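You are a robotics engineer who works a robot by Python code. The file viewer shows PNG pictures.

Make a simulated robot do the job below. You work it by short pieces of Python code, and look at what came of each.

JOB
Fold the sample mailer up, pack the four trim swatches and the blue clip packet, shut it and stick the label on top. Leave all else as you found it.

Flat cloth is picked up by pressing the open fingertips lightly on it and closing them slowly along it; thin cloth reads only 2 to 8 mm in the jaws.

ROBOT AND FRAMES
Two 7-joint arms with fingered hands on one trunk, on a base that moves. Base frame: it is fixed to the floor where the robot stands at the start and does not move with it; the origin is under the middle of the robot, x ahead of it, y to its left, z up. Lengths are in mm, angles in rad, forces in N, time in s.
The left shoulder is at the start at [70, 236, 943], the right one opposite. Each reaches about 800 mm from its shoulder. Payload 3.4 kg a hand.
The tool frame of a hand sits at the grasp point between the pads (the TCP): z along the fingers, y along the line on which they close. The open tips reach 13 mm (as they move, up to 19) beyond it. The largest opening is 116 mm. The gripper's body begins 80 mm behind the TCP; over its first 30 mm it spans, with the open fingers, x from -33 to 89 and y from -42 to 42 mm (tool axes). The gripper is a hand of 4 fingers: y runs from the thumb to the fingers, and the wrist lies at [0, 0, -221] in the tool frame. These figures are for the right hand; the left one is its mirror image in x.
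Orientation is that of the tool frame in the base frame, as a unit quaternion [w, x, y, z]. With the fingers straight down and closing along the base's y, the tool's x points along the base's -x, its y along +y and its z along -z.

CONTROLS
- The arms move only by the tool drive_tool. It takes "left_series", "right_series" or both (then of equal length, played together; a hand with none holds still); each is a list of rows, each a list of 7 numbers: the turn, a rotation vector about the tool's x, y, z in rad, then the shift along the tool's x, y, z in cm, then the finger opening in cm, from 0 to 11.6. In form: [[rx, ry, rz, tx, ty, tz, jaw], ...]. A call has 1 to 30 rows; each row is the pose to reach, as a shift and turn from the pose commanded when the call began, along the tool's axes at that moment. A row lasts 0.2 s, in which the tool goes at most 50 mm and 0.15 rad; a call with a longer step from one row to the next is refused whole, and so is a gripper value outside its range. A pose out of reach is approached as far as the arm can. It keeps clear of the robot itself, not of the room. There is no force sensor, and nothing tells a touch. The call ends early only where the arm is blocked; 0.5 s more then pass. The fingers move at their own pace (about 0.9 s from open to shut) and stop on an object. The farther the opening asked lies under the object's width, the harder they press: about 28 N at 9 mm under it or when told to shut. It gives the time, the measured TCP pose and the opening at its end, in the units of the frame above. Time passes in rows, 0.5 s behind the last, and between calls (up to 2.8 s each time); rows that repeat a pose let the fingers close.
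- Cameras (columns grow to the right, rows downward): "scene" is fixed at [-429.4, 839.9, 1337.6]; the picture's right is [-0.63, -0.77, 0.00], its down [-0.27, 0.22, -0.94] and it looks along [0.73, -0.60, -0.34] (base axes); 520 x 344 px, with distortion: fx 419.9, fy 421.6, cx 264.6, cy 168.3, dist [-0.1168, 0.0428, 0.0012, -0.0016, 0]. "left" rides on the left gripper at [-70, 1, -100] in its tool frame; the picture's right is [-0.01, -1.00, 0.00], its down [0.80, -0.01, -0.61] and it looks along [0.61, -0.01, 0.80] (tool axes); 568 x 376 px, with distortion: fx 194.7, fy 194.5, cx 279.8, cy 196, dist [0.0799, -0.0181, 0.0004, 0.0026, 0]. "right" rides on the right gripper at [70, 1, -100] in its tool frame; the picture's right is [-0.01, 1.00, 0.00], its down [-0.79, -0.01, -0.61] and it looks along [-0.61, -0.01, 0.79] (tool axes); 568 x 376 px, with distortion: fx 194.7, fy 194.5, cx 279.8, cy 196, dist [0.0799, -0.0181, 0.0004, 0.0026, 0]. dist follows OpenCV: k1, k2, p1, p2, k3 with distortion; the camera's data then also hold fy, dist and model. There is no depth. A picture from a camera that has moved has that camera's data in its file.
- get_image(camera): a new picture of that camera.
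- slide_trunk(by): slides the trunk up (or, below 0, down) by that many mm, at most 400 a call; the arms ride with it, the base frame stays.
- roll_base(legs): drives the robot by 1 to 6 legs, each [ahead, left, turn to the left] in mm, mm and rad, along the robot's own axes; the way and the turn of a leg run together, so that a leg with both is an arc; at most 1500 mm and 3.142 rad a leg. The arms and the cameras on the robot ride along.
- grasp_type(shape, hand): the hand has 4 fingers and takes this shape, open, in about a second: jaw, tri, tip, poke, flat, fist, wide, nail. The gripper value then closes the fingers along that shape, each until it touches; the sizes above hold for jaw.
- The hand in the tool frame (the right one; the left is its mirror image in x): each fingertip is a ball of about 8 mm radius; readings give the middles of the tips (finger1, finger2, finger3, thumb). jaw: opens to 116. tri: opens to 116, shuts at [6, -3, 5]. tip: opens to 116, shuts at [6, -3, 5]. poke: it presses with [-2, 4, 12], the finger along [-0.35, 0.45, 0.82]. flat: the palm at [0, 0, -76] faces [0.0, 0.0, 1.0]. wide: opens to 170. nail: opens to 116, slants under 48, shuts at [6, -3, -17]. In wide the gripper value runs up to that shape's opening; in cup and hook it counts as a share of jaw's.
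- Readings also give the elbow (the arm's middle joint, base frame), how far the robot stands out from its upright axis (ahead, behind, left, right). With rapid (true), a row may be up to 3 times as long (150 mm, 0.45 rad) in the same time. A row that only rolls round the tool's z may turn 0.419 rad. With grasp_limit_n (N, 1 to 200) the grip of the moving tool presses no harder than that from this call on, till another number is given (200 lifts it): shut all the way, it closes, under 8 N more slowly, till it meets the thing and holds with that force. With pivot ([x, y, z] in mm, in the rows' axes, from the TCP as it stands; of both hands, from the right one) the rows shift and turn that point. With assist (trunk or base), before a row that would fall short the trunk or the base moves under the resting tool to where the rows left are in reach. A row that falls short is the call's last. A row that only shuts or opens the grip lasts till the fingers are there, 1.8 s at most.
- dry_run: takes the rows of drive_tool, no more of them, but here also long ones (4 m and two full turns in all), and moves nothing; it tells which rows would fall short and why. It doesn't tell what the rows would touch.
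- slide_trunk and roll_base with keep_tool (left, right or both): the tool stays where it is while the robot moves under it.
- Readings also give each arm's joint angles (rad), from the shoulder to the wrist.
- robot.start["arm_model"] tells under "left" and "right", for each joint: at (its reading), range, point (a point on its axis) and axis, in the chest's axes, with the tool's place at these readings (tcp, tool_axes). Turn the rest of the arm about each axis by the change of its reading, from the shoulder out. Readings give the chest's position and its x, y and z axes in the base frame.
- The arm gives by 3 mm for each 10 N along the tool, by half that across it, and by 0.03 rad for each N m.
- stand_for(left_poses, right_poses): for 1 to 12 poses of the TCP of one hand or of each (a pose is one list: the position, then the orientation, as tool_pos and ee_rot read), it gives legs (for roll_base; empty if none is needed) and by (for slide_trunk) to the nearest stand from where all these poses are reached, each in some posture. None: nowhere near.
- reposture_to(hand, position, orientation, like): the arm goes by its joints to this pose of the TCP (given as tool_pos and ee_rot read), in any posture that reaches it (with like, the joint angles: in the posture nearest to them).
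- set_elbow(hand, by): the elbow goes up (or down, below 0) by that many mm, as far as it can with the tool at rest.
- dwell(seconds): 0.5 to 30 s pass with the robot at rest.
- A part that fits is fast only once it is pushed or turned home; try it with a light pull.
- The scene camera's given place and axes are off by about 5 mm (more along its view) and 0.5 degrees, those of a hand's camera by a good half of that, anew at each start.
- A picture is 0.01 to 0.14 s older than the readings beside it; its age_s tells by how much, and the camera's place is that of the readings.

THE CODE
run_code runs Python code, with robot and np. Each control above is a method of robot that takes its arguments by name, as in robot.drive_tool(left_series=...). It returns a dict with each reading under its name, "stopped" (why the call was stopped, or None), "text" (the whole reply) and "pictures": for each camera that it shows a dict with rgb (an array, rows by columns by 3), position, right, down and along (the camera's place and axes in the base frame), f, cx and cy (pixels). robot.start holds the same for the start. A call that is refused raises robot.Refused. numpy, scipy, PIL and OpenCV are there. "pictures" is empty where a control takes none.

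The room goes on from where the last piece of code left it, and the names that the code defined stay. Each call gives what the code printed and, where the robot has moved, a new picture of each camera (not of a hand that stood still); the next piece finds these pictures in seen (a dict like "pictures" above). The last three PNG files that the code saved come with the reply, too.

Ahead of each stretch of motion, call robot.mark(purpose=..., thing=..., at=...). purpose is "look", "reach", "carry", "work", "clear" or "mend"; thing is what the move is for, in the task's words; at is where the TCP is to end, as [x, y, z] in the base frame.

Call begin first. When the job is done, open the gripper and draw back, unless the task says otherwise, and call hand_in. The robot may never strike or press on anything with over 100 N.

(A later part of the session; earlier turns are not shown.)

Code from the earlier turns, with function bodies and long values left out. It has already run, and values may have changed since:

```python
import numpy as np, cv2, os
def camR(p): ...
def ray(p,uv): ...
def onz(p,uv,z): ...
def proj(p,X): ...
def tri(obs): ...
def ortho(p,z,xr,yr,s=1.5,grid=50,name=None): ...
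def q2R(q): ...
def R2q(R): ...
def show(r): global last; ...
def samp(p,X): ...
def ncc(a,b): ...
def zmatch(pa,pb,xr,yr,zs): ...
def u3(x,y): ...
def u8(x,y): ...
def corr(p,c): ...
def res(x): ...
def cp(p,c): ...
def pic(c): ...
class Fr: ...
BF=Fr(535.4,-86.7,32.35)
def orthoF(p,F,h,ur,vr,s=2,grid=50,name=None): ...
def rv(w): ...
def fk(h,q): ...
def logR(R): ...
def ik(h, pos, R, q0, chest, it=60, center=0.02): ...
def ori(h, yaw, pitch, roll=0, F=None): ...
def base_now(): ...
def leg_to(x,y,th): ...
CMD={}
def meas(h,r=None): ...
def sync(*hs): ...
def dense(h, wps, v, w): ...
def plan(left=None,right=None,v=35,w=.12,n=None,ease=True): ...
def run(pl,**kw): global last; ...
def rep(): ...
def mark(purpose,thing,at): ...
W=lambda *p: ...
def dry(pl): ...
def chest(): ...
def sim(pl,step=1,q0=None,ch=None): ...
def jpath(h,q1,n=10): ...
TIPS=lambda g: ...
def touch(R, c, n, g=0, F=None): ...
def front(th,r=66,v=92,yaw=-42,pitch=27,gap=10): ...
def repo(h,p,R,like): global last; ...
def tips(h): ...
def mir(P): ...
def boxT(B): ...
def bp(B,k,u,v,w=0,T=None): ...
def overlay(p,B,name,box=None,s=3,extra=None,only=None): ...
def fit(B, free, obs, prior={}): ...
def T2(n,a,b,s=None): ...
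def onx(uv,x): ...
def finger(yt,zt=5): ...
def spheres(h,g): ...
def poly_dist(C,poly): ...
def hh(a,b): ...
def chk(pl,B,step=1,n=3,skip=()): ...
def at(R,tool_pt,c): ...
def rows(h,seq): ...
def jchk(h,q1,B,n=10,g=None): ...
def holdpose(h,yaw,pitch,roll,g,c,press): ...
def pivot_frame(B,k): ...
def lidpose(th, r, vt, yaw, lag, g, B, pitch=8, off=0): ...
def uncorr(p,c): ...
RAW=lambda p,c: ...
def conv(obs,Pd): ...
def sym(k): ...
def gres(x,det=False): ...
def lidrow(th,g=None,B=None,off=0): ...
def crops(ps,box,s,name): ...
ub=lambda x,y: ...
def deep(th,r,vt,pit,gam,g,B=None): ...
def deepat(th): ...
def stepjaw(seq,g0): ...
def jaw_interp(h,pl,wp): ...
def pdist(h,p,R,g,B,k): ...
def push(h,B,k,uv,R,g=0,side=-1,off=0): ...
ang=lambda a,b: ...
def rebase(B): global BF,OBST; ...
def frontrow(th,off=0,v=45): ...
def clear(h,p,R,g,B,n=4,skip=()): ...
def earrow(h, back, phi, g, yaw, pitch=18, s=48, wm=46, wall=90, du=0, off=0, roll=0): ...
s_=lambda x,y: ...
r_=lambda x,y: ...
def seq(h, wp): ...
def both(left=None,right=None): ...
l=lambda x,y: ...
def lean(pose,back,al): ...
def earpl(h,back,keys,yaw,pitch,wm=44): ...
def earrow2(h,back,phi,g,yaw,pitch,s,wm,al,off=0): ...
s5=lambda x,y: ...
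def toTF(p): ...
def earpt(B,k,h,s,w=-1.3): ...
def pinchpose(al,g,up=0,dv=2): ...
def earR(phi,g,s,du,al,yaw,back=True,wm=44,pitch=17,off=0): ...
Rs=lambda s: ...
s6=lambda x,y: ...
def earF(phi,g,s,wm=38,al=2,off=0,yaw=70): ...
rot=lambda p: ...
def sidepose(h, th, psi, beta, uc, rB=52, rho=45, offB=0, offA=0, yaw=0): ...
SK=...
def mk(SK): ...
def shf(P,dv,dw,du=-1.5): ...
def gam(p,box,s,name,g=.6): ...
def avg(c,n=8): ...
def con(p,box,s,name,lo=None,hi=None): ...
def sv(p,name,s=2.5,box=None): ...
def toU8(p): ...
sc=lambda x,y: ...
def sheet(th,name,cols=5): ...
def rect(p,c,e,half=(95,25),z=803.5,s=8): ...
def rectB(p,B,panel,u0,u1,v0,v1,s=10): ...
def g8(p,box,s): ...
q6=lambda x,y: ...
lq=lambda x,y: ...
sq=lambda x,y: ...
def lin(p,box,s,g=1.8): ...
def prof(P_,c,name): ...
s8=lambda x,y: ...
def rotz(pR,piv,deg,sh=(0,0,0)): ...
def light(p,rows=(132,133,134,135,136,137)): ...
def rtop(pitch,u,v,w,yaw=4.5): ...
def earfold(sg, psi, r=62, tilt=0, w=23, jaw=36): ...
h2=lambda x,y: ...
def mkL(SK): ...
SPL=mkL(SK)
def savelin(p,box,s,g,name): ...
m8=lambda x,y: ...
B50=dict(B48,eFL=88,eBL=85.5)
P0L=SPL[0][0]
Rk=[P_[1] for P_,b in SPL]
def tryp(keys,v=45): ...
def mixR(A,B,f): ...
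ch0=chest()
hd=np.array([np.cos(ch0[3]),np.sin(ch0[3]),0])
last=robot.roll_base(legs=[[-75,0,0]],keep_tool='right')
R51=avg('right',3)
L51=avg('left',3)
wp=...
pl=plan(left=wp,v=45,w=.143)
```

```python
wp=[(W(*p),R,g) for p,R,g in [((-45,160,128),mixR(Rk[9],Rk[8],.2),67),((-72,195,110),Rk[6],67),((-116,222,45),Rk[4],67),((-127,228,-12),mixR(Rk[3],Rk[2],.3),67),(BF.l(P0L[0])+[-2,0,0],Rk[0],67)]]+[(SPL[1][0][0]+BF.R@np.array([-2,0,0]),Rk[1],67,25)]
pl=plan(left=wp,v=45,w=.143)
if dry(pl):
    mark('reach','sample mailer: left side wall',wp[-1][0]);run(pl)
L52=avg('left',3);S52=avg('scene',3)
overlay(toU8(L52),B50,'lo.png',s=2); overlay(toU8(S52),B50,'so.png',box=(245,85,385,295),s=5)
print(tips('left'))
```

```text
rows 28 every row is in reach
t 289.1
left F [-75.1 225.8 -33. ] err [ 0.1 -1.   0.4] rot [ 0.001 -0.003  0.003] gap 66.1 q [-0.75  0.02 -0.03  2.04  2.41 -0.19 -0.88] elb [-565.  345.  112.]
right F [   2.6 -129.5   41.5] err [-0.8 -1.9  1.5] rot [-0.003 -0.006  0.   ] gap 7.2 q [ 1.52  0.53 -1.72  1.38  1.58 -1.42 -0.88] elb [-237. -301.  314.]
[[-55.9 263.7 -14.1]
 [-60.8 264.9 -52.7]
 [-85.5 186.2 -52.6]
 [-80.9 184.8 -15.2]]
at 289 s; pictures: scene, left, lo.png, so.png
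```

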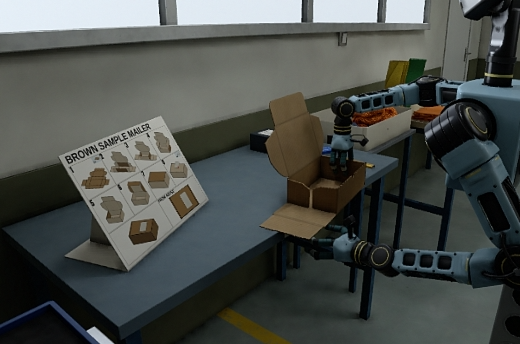

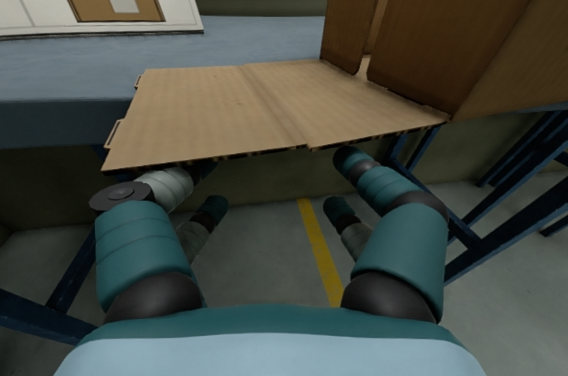

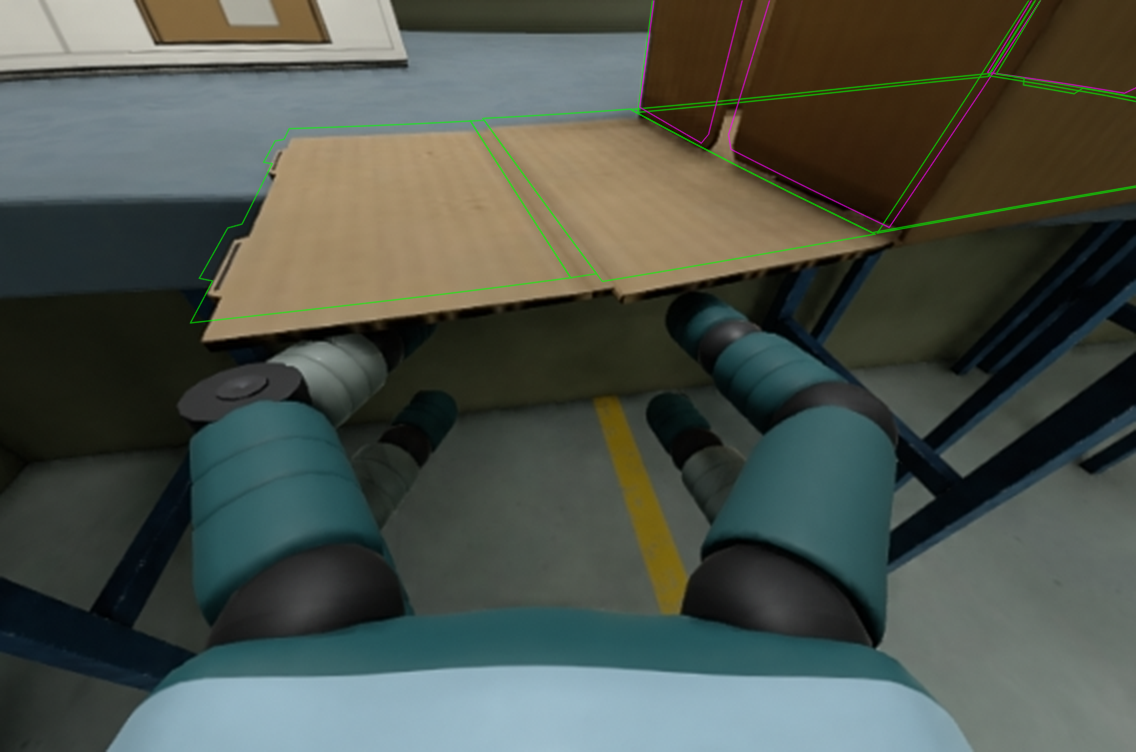

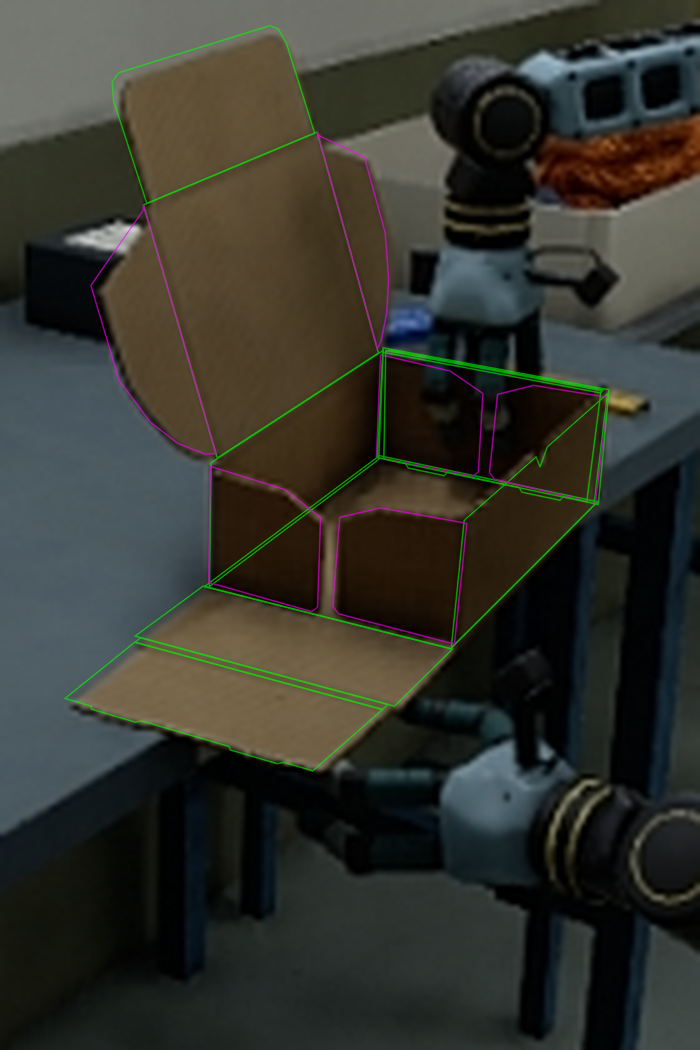

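```python
R52=avg('right',3)
obs=[(L52,('inL',-76,302),h2(203,338)),(L52,('sideL',-83,214),h2(617,292)),(L52,('sideL',-83,131),h2(893,240)),(L52,('inL',76,302),h2(291,138)),(L52,('sideL',83,131),h2(640,116))]
m5=lambda x,y:np.array([245+(x+.5)/5-.5,85+(y+.5)/5-.5])
obs+=[(S52,('inL',76,302),m5(69,705)),(S52,('inL',-76,302),m5(321,772)),(S52,('sideL',-83,131),m5(453,648))]
B52=fit(B50,['x','y','z','rz','sideL'],obs,{'z':2,'sideL':2})
overlay(toU8(L52),B52,'lo.png',s=2);overlay(toU8(R52),B52,'ro.png',s=2)
print(tips('right'))
```

```text
{'x': -3.5, 'y': -2.2, 'z': 3.0, 'rz': 0.2, 'sideL': 0.1} res [0.5 0.1 0.3 1.7 2.3 0.8 0.2 1.3]
[[ -17.  -120.7   38.9]
 [  21.2 -119.7   36.8]
 [  21.5 -140.1   37.2]
 [ -16.8 -140.6   38. ]]
at 289 s; pictures: lo.png, ro.png
```

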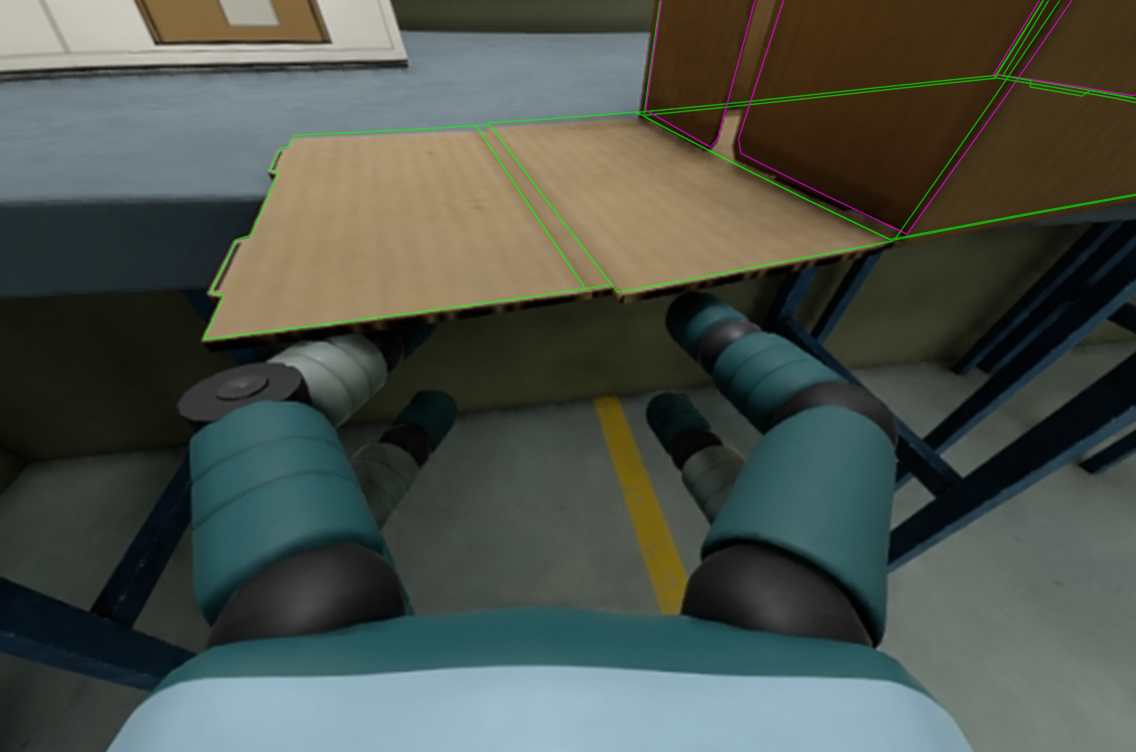

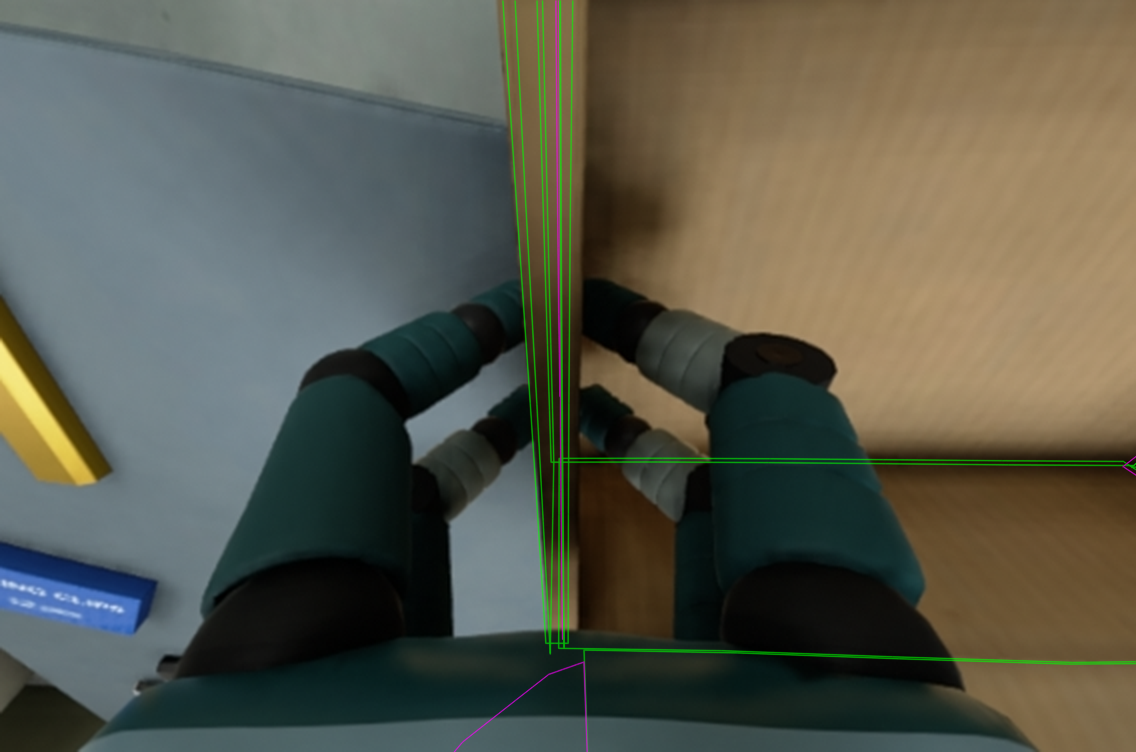

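```python
for nm in ['pLp','pLr','pLm','pL1','RLc','LV','PLa','PLb','PRo']:
    x=globals()[nm]
    try:
        if isinstance(x,tuple): print(nm,BF.l(x[0]).round(1),(BF.R.T@x[1]).round(2).tolist(),x[2:])
        elif np.shape(x)==(3,): print(nm,BF.l(x).round(1))
        else: print(nm,(BF.R.T@x).round(2).tolist())
    except Exception as ex: print(nm,ex)
import linecache
ks_=[k for k in linecache.cache if str(k).startswith('code')]
print(len(ks_),ks_[:5],ks_[-5:])
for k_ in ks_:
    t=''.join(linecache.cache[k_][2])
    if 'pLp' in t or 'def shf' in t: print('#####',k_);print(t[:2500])
```

```text
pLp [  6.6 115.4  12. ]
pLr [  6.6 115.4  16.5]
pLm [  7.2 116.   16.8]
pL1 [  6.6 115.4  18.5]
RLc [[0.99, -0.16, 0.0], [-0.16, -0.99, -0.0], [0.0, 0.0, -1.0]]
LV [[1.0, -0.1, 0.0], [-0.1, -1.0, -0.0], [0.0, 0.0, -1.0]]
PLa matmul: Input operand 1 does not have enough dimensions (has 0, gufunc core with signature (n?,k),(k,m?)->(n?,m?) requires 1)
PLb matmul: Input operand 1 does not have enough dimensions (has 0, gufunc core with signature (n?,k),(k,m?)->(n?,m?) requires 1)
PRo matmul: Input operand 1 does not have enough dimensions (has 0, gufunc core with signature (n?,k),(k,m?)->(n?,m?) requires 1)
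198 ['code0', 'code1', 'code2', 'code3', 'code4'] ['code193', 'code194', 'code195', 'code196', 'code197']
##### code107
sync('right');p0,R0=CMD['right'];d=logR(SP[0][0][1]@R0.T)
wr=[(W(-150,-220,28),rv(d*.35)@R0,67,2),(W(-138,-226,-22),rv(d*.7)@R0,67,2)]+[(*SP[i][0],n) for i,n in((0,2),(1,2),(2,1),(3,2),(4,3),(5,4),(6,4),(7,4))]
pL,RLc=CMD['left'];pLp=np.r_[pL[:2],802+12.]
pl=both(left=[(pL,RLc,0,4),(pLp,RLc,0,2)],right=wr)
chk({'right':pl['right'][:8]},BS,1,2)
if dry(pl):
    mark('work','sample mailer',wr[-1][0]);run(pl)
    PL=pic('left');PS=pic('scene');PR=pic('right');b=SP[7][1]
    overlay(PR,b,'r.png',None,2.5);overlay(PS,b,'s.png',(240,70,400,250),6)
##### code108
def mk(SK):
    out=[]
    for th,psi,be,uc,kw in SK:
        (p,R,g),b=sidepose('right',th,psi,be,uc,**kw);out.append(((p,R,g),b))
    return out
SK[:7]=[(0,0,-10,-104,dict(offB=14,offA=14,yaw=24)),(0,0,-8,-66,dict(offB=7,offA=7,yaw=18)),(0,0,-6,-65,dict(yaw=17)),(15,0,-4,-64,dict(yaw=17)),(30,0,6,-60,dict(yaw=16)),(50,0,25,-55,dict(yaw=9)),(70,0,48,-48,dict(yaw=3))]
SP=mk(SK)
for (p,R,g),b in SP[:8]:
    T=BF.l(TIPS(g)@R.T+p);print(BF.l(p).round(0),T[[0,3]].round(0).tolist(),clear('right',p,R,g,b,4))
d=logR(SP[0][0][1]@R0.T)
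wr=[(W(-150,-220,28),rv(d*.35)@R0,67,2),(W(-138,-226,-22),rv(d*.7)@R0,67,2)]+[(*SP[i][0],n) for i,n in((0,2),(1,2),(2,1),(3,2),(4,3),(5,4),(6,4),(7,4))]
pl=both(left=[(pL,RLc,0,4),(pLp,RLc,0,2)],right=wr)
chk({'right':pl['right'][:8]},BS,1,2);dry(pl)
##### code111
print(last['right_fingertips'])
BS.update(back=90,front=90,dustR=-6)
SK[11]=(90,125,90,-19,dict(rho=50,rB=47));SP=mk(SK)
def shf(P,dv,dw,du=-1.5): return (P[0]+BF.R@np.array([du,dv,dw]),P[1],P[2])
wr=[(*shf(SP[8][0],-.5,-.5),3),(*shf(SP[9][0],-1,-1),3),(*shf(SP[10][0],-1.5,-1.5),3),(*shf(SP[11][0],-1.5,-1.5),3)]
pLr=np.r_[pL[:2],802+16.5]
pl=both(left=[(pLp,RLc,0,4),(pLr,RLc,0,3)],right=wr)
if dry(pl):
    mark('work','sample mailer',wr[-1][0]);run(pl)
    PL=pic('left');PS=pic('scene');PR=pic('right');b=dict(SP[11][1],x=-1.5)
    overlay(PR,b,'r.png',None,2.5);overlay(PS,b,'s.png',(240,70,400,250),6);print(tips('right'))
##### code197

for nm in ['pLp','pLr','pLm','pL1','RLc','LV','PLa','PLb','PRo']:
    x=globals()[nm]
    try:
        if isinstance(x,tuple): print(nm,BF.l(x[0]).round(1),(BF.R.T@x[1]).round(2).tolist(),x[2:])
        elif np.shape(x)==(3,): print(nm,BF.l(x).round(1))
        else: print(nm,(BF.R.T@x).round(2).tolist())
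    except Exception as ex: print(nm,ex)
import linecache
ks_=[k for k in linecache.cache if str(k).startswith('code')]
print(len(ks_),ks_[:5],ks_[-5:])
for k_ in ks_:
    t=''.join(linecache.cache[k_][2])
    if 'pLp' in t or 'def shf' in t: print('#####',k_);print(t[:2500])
at 289 s; pictures: none, as the robot has not moved
```

```python
B52=rebase(dict(B52,x=-3.,y=-1.5,rz=0.2));B52.update(z=3.,rx=0,ry=0)
SPL=mkL(SK)
pRh=CMD['right'][0]+[0,0,-4.5];RRh=CMD['right'][1]
wl=[(*shf(SPL[i][0],0,0,2),n) for i,n in((2,1),(3,2),(4,3),(5,4))]
pl=both(left=wl,right=[(pRh,RRh,0,2)])
if dry(pl):
    mark('work','sample mailer: raise the left side wall',wl[-1][0]);run(pl)
L53=avg('left',3);S53=avg('scene',3)
B53=dict(B52,sideL=50)
overlay(toU8(L53),B53,'lo.png',s=2); overlay(toU8(S53),B53,'so.png',box=(245,85,385,295),s=5)
print(tips('left'))
```

```text
frame [ 408.6 -106.4  802. ] 19.5
rows 10 every row is in reach
t 291.6
left F [-50.  212.8  54.2] err [-0.5  0.1  0.4] rot [-0.     0.001  0.003] gap 66.2 q [-0.65 -0.16  0.1   2.06  2.14 -0.56 -1.51] elb [-544.  303.  100.]
right F [   6.1 -127.8   39.6] err [ 0.2 -1.7  4.1] rot [-0.003 -0.008  0.002] gap 7.2 q [ 1.52  0.53 -1.72  1.37  1.58 -1.42 -0.88] elb [-238. -295.  315.]
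[[-47.2 224.3  97.8]
 [-31.7 250.1  74. ]
 [-44.1 197.2  11.9]
 [-60.1 172.8  35.9]]
at 292 s; pictures: scene, left, lo.png, so.png
```

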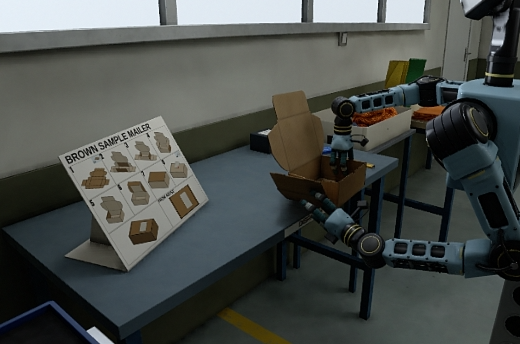

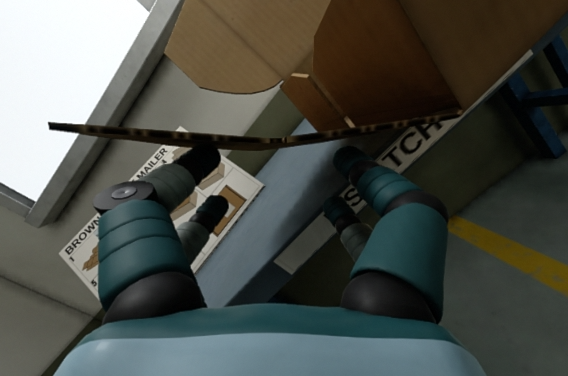

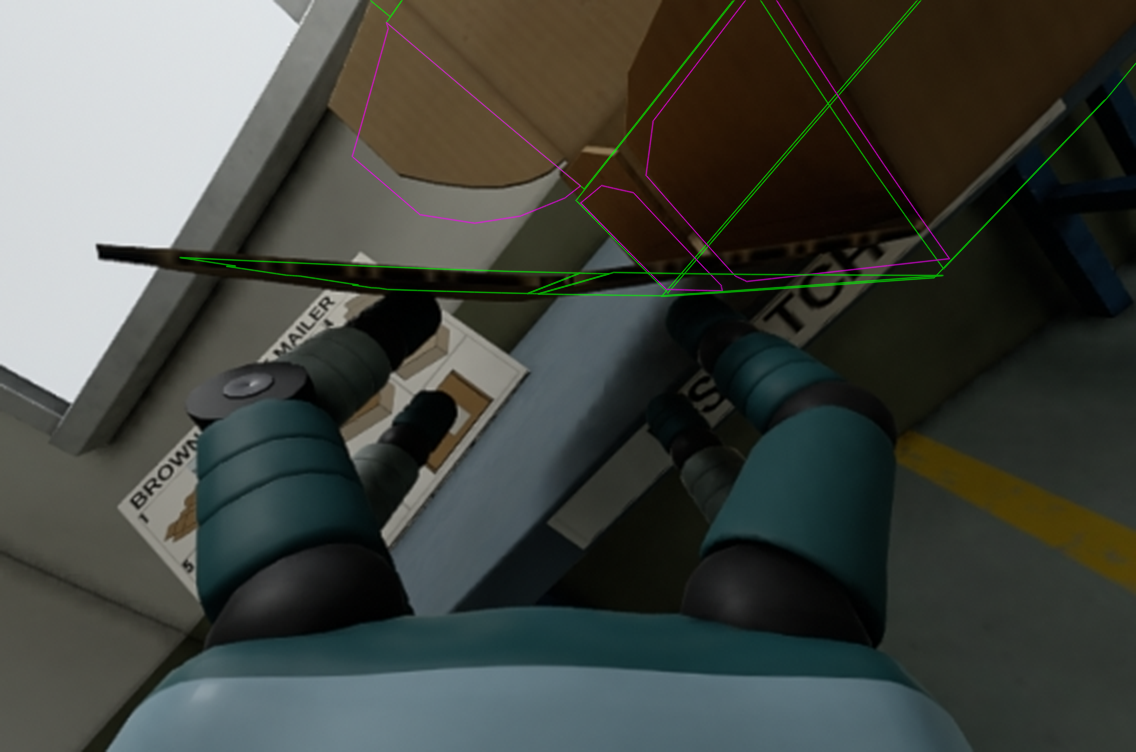

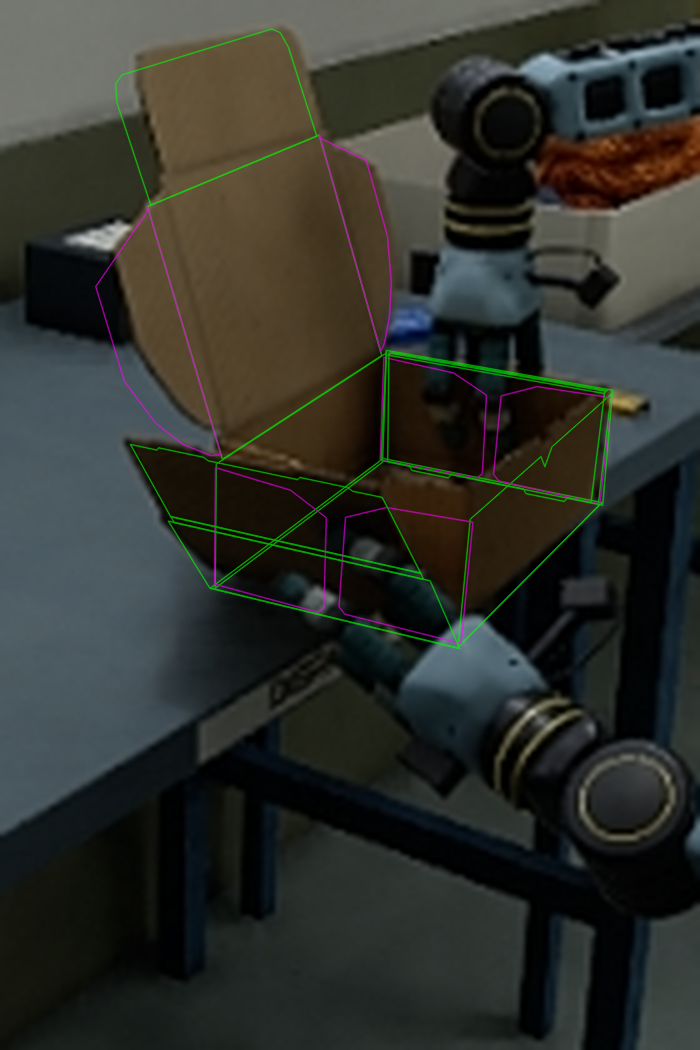

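```python
obs=[(L53,('sideL',-83,131),h2(918,232)),(L53,('inL',-76,302),h2(98,246)),(L53,('dustL',236,194),h2(400,175)),(L53,('dustL',293,194),h2(328,106)),(L53,('eBL',161,127,-2.6),h2(560,172)),(S53,('inL',76,302),m5(127,440)),(S53,('dustL',293,194),m5(118,252)),(S53,('tuck',400,108),m5(141,52))]
B53=fit(dict(B53,rx=4,z=12),['x','y','z','rx','rz','sideL','topL','inL','lid'],obs,{'topL':8,'inL':8})
wl=[(*shf(SPL[i][0],0,dw,du),n) for i,n,dw,du in((6,4,3,1),(7,4,2,0))]
pl=both(left=wl)
chk(pl,lambda i:dict(B53,sideL=50+5*(i+1)-5),1,3,skip=('sideL','inL','topL'))
if dry(pl):
    mark('work','sample mailer: raise the left side wall',wl[-1][0]);run(pl)
L54=avg('left',3);S54=avg('scene',3)
B54=dict(B52,sideL=90,eFL=90,eBL=90)
overlay(toU8(L54),B54,'lo.png',s=2); overlay(toU8(S54),B54,'so.png',box=(245,85,385,295),s=5)
print(tips('left'))
```

```text
{'x': -8.4, 'y': 0.2, 'z': 14.3, 'rx': 2.4, 'rz': -1.7, 'sideL': 55.0, 'topL': -10.3, 'inL': -10.1, 'lid': -17.6} res [0.3 0.2 0.5 0.7 2.3 2.2 0.8 1.3]
l 0 [-46. 206.  61.] [(28, 'table', 'tipb-'), (30, 'eFL', 'tipc-'), (32, 'base', 'tipc-')] hands 242
l 1 [-43. 200.  68.] [(26, 'eFL', 'tipc-'), (27, 'table', 'tipb-'), (31, 'base', 'tipc-')] hands 237
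l 2 [-40. 193.  75.] [(23, 'eFL', 'tipc-'), (29, 'table', 'tipb-'), (30, 'base', 'tipc-')] hands 233
l 3 [-36. 187.  83.] [(20, 'eFL', 'tipc-'), (31, 'base', 'tipc-'), (32, 'table', 'disb-')] hands 229
l 4 [-31. 178.  86.] [(15, 'eFL', 'tipc-'), (29, 'base', 'tipc-'), (30, 'table', 'midb-')] hands 224
l 5 [-26. 170.  90.] [(11, 'eFL', 'tipc-'), (28, 'base', 'tipc-'), (28, 'eBL', 'tipb-')] hands 219
l 6 [-21. 161.  93.] [(7, 'eFL', 'tipc-'), (21, 'eBL', 'tipb-'), (27, 'base', 'tipc-')] hands 214
l 7 [-16. 152.  96.] [(3, 'eFL', 'tipc-'), (14, 'eBL', 'tipb-'), (28, 'base', 'tipc-')] hands 210
rows 8 every row is in reach
t 293.9
left F [-15.7 153.4  97.5] err [0.6 1.3 1. ] rot [ 0.007  0.003 -0.002] gap 68.6 q [-0.18  0.44 -0.    1.92  1.88 -0.9  -1.38] elb [-393.  436.   80.]
right F [   7.7 -126.2   39.8] err [ 1.8 -0.1  4.3] rot [-0.005 -0.008 -0.002] gap 8.6 q [ 1.52  0.54 -1.72  1.38  1.57 -1.42 -0.88] elb [-237. -297.  314.]
[[-31.7 141.9 140.2]
 [  4.  156.3 139. ]
 [  3.6 156.2  56.5]
 [-31.2 141.2  54.3]]
at 294 s; pictures: scene, left, lo.png, so.png
```

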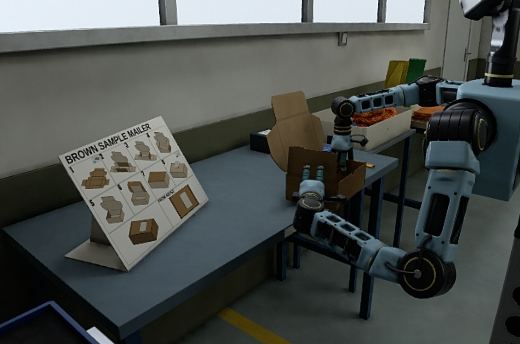

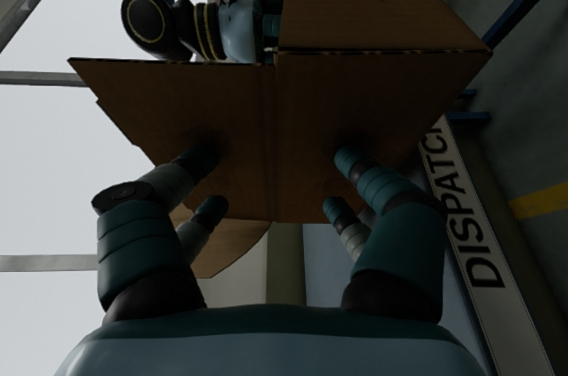

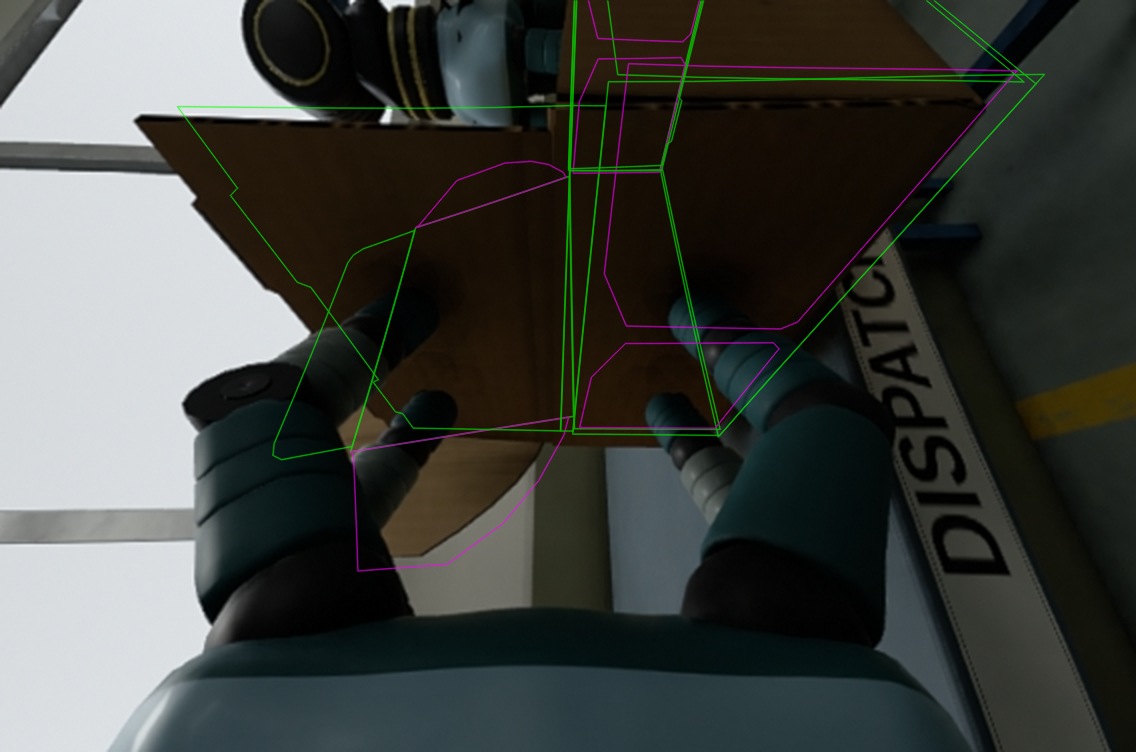

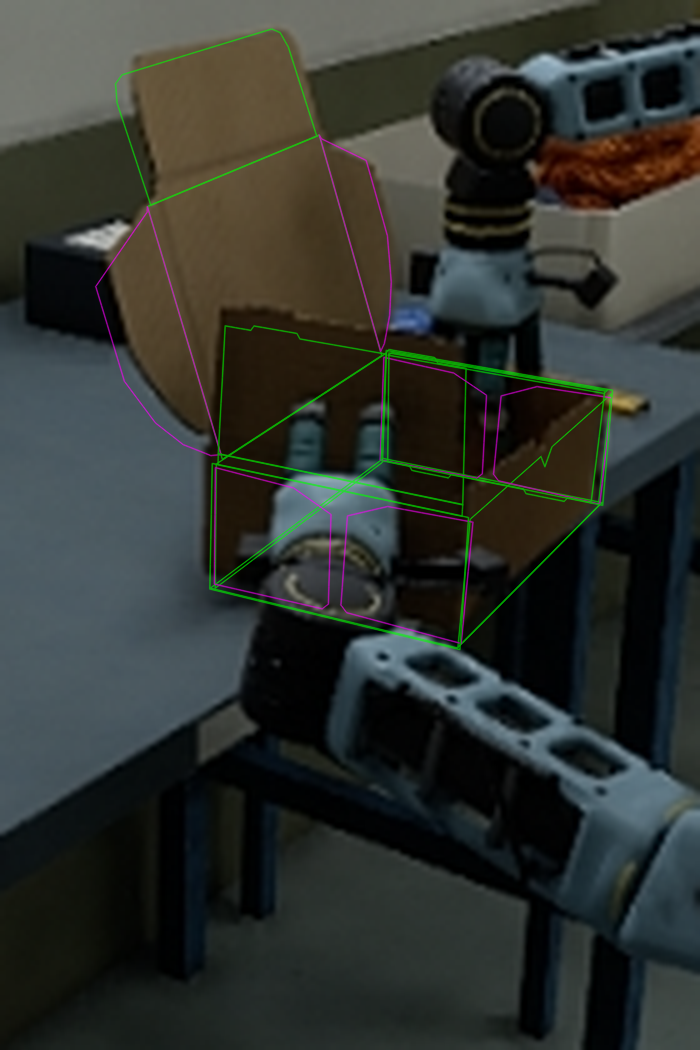

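```python
R54=avg('right',3)
obs=[(L54,('sideL',-83,131,-2.6),h2(985,104)),(L54,('inL',-76,302,-2.6),h2(135,121)),(L54,('sideL',-83,214,-2.6),h2(554,107)),(L54,('topL',-79,214,-2.6),h2(550,131)),(L54,('sideL',83,214,-2.6),h2(548,446)),(L54,('dustL',236,194),h2(421,555)),(L54,('inL',-57,305,-2.6),h2(191,204)),(S54,('inL',76,302),m5(222,308)),(S54,('dustL',293,194),m5(110,258)),(S54,('tuck',400,108),m5(138,55))]
B54=fit(dict(B54,rx=2,z=8),['x','y','z','rx','ry','rz','sideL','topL','inL','lid'],obs,{'topL':5,'inL':5,'ry':1})
overlay(toU8(L54),B54,'lo.png',s=2); overlay(toU8(R54),B54,'ro.png',s=2);print(tips('right'))
```

```text
{'x': 4.3, 'y': 3.5, 'z': 6.2, 'rx': 3.4, 'ry': 0.1, 'rz': 0.7, 'sideL': 87.4, 'topL': 1.5, 'inL': 0.4, 'lid': -16.3} res [0.1 0.6 0.8 1.1 2.6 1.5 0.7 0.2 0.6 0.7]
[[ -11.7 -118.5   37.2]
 [  26.9 -117.7   34.7]
 [  26.8 -137.2   35.2]
 [ -11.8 -137.2   36.3]]
at 294 s; pictures: lo.png, ro.png
```

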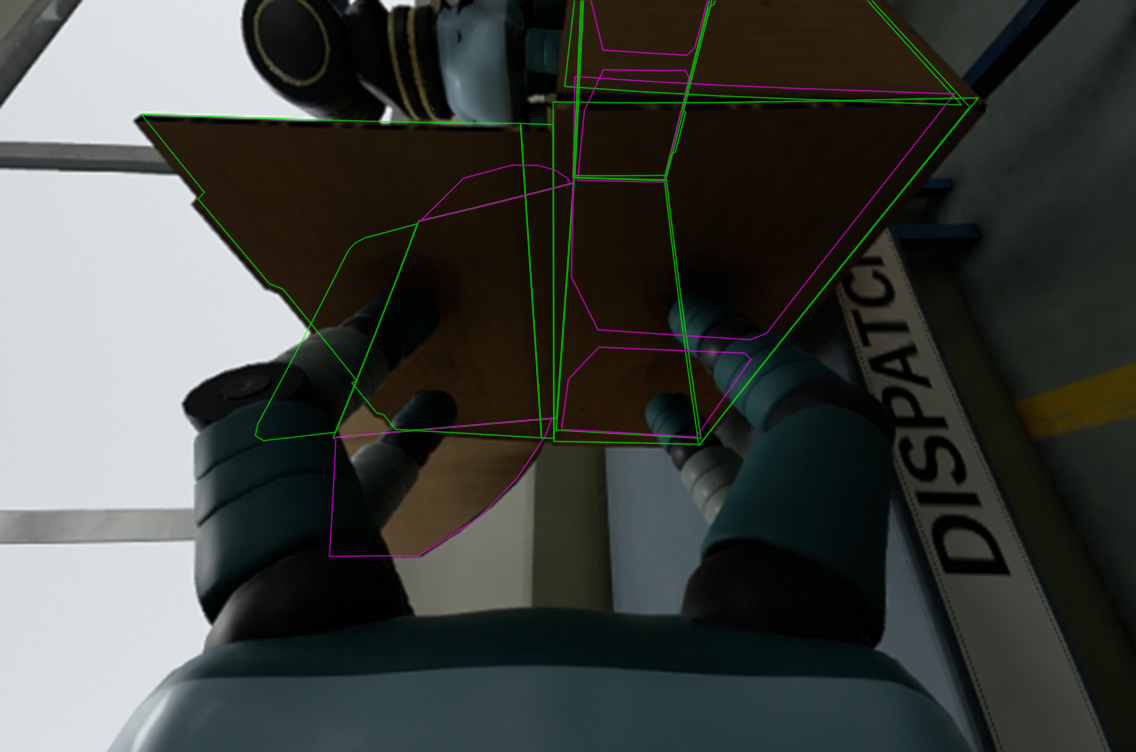

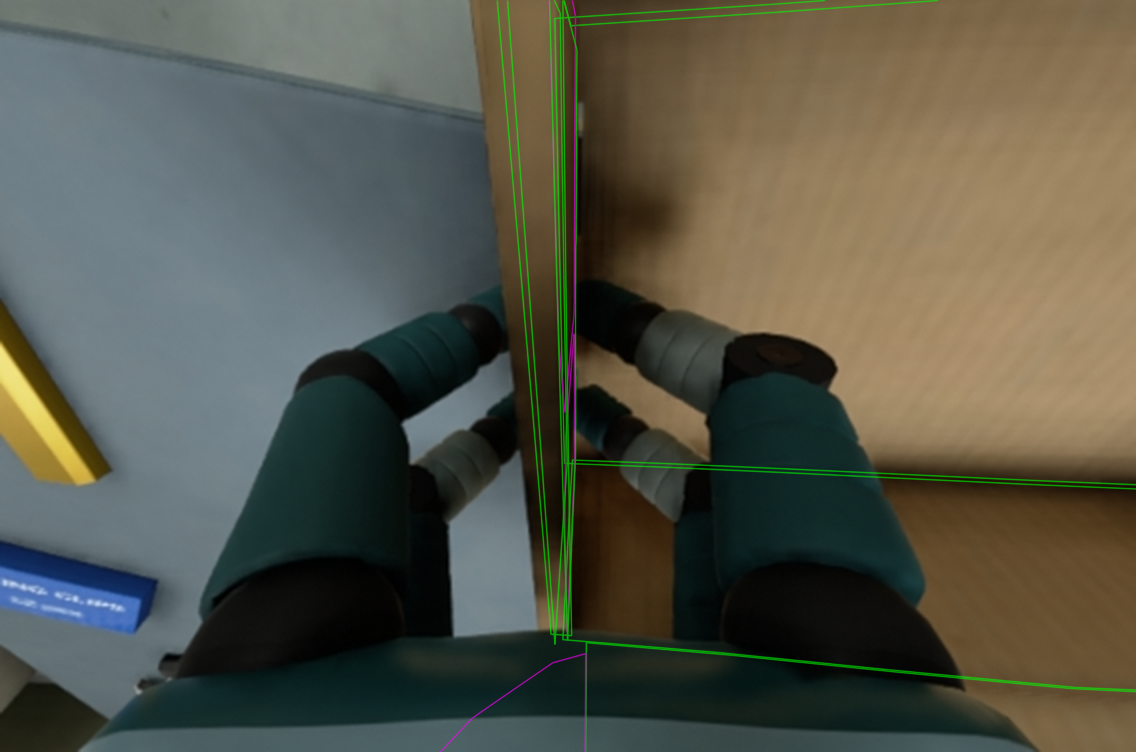

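```python
wl=[(*shf(SPL[i][0],dv,dw,du),3) for i,dv,dw,du in((8,1,2,1),(9,1,0,2),(10,0.5,-1,2),(11,0,-1.5,2))]
pl=both(left=wl)
chk(pl,B52|dict(sideL=90,eFL=90,eBL=90),3,3,skip=('sideL','inL','topL'))
if dry(pl):
    mark('work','sample mailer: roll the left inner wall in',wl[-1][0]);run(pl)
L55=avg('left',3);S55=avg('scene',3)
B55=dict(B52,x=2,sideL=90,eFL=90,eBL=90,topL=62,inL=62)
overlay(toU8(L55),B55,'lo.png',s=2); overlay(toU8(S55),B55,'so.png',box=(245,85,385,295),s=5);sv(toU8(L55),'l.png',2)
print(tips('left'))
```

```text
l 0 [-13. 147.  98.] [(4, 'eFL', 'tipc-'), (16, 'eBL', 'tipb-'), (35, 'table', 'knub-')] hands 208
l 3 [ -3. 130.  97.] [(5, 'eFL', 'tipc-'), (10, 'eBL', 'tipb-'), (44, 'base', 'tipc-')] hands 182
l 6 [  2. 117.  87.] [(4, 'eBL', 'tipb-'), (4, 'eFL', 'tipc-'), (43, 'base', 'tipc-')] hands 158
l 9 [  2. 111.  72.] [(1, 'eBL', 'tipb-'), (1, 'eFL', 'tipc-'), (41, 'base', 'tipc-')] hands 149
l 11 [  2. 111.  60.] [(4, 'eBL', 'tipb-'), (4, 'eFL', 'tipc-'), (36, 'base', 'tipb-')] hands 141
rows 12 every row is in reach
t 296.9
left F [  2.4 110.5  62.9] err [ 0.4 -0.3  2.5] rot [ 0.002 -0.004  0.001] gap 46.6 q [ 0.87  0.5  -0.83  1.69  1.13 -1.69 -0.54] elb [-180.  403.  186.]
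right F [   7.8 -126.5   39.7] err [ 1.9 -0.4  4.2] rot [-0.002 -0.012 -0.002] gap 8.7 q [ 1.52  0.54 -1.72  1.38  1.57 -1.42 -0.87] elb [-237. -296.  318.]
[[-16.3  84.1  67.3]
 [ 21.5  85.3  66.8]
 [ 22.3 139.9  51. ]
 [-16.3 141.   50. ]]
at 297 s; pictures: scene, left, lo.png, so.png, l.png
```

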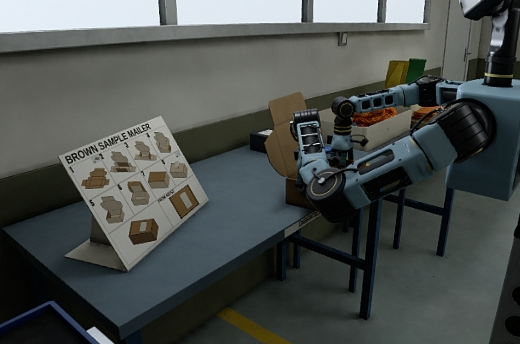

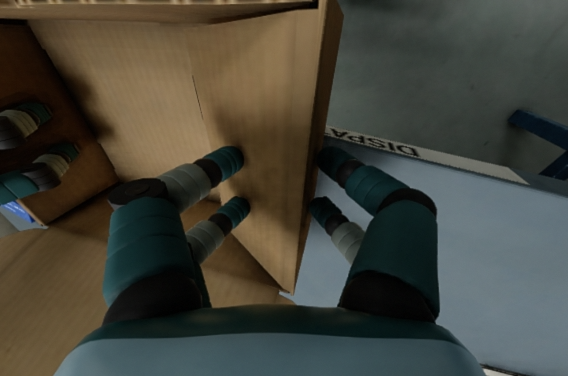

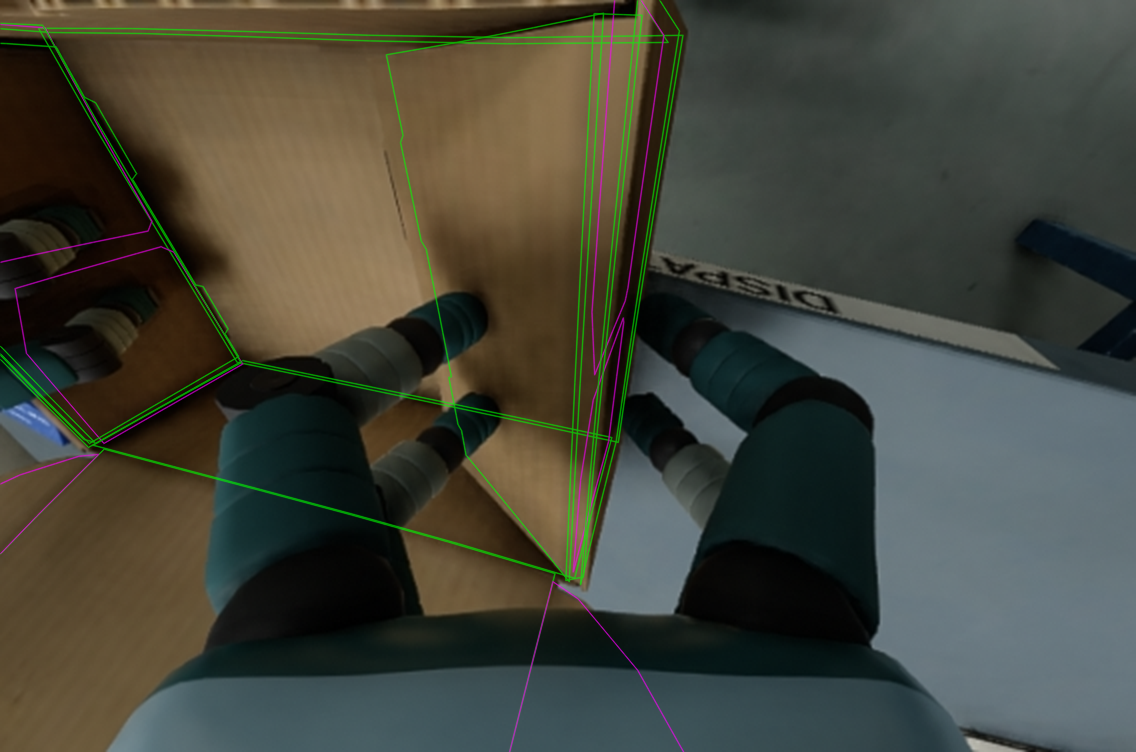

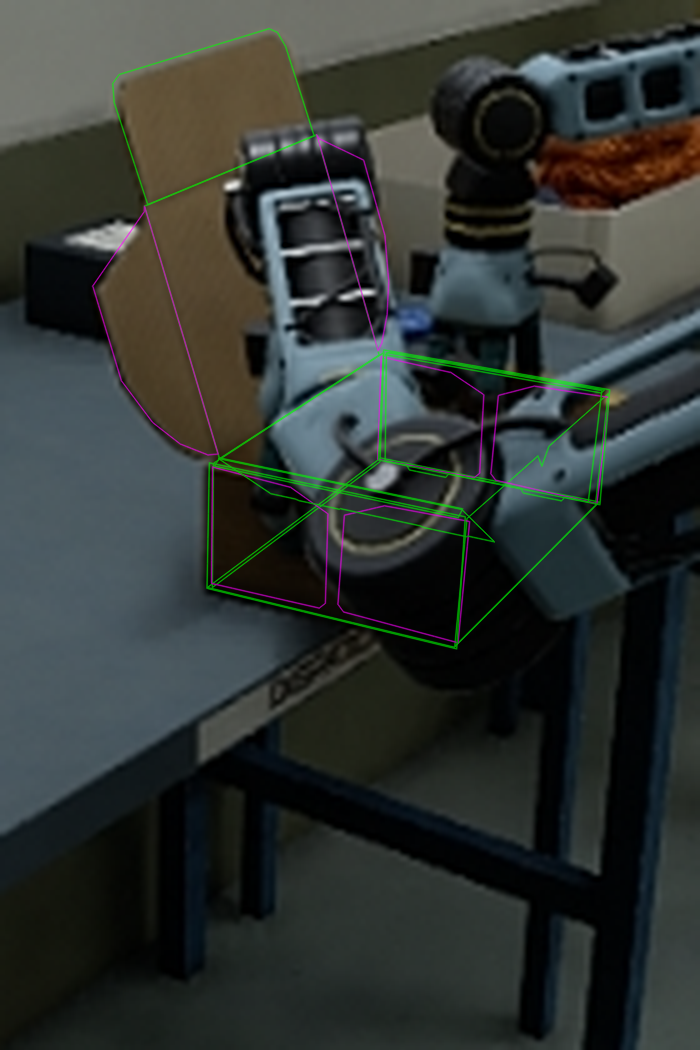

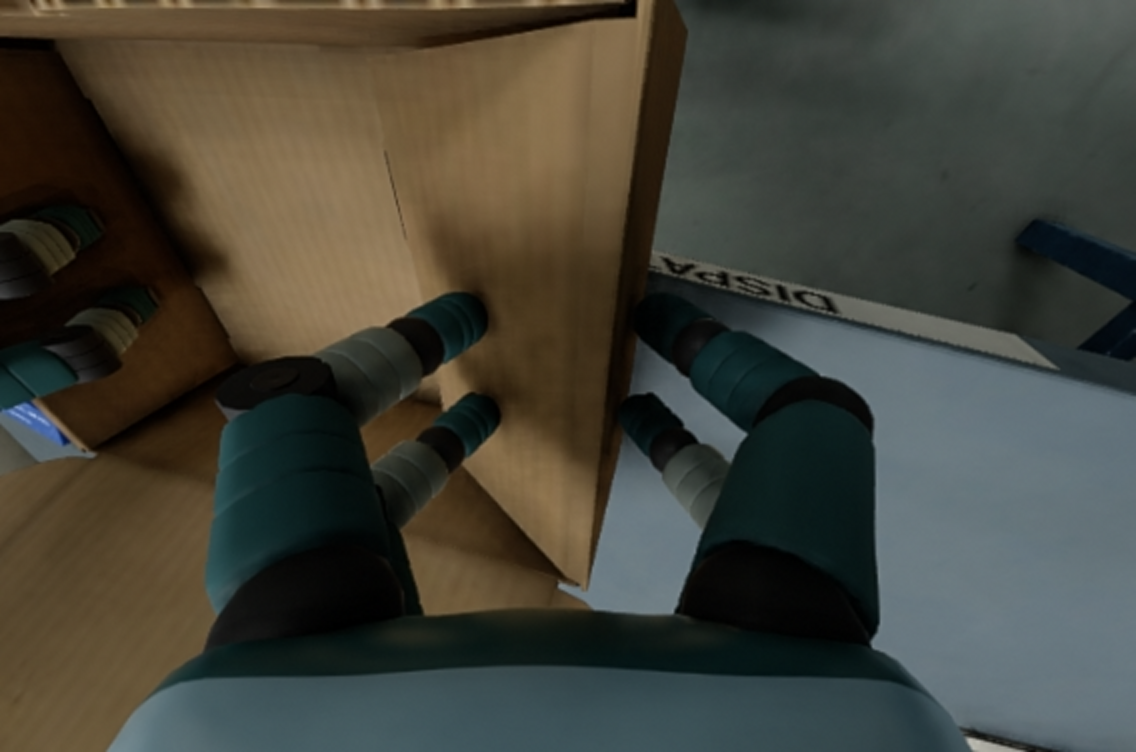

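```python
LV0=ori('left',0,90,180)
wl=[(*shf(SPL[12][0],0.5,-3,-10),3),(W(-26,120,38),mixR(SPL[13][0][1],LV0,.3),26,2),(W(-39,121.5,28),LV0,22,3)]
pl=both(left=wl)
B56=dict(B52,x=2,y=0.5,sideL=90,eFL=90,eBL=90,topL=80,inL=92)
chk(pl,B56,2,3,skip=('sideL','inL'))
if dry(pl):
    mark('work','sample mailer: roll the left inner wall in',wl[-1][0]);r=run(pl,grasp_limit_n=200)
L56=avg('left',12);S56=avg('scene',3);R56=avg('right',4)
overlay(toU8(L56),B56,'lo.png',s=2);sv(toU8(L56),'l.png',2);sv(toU8(R56),'r.png',2)
print(tips('left'))
```

```text
l 0 [ -2. 113.  56.] [(-1, 'eBL', 'tipb-'), (-1, 'eFL', 'tipc-'), (18, 'topL', 'midc-')] hands 142
l 2 [-10. 117.  48.] [(4, 'eBL', 'tipb-'), (4, 'eFL', 'tipc-'), (22, 'topL', 'midc-')] hands 140
l 4 [-26. 120.  38.] [(4, 'eFL', 'tipb-'), (10, 'eBL', 'tipb-'), (18, 'topL', 'proc-')] hands 138
l 6 [-35. 121.  31.] [(3, 'eFL', 'tipb-'), (15, 'front', 'knuc+'), (15, 'topL', 'prob-')] hands 139
l 7 [-39. 122.  28.] [(4, 'eFL', 'tipc-'), (10, 'front', 'proc+'), (12, 'base', 'tipc+')] hands 139
rows 8 every row is in reach
t 299.2
left F [-35.5 121.   38.2] err [ 3.5 -0.5 10.2] rot [-0.009 -0.015  0.005] gap 26.9 q [ 0.95  0.48 -1.06  1.75  1.04 -1.82 -0.36] elb [-167.  391.  194.]
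right F [   4.  -125.1   39. ] err [-1.9  1.   3.5] rot [ 0.    -0.011  0.011] gap 9.1 q [ 1.52  0.54 -1.72  1.39  1.57 -1.41 -0.88] elb [-234. -299.  313.]
[[-53.9 103.4  36.4]
 [-16.9 104.8  36.2]
 [-16.5 138.1  34.9]
 [-54.8 136.5  35. ]]
at 299 s; pictures: scene, left, lo.png, l.png, r.png
```

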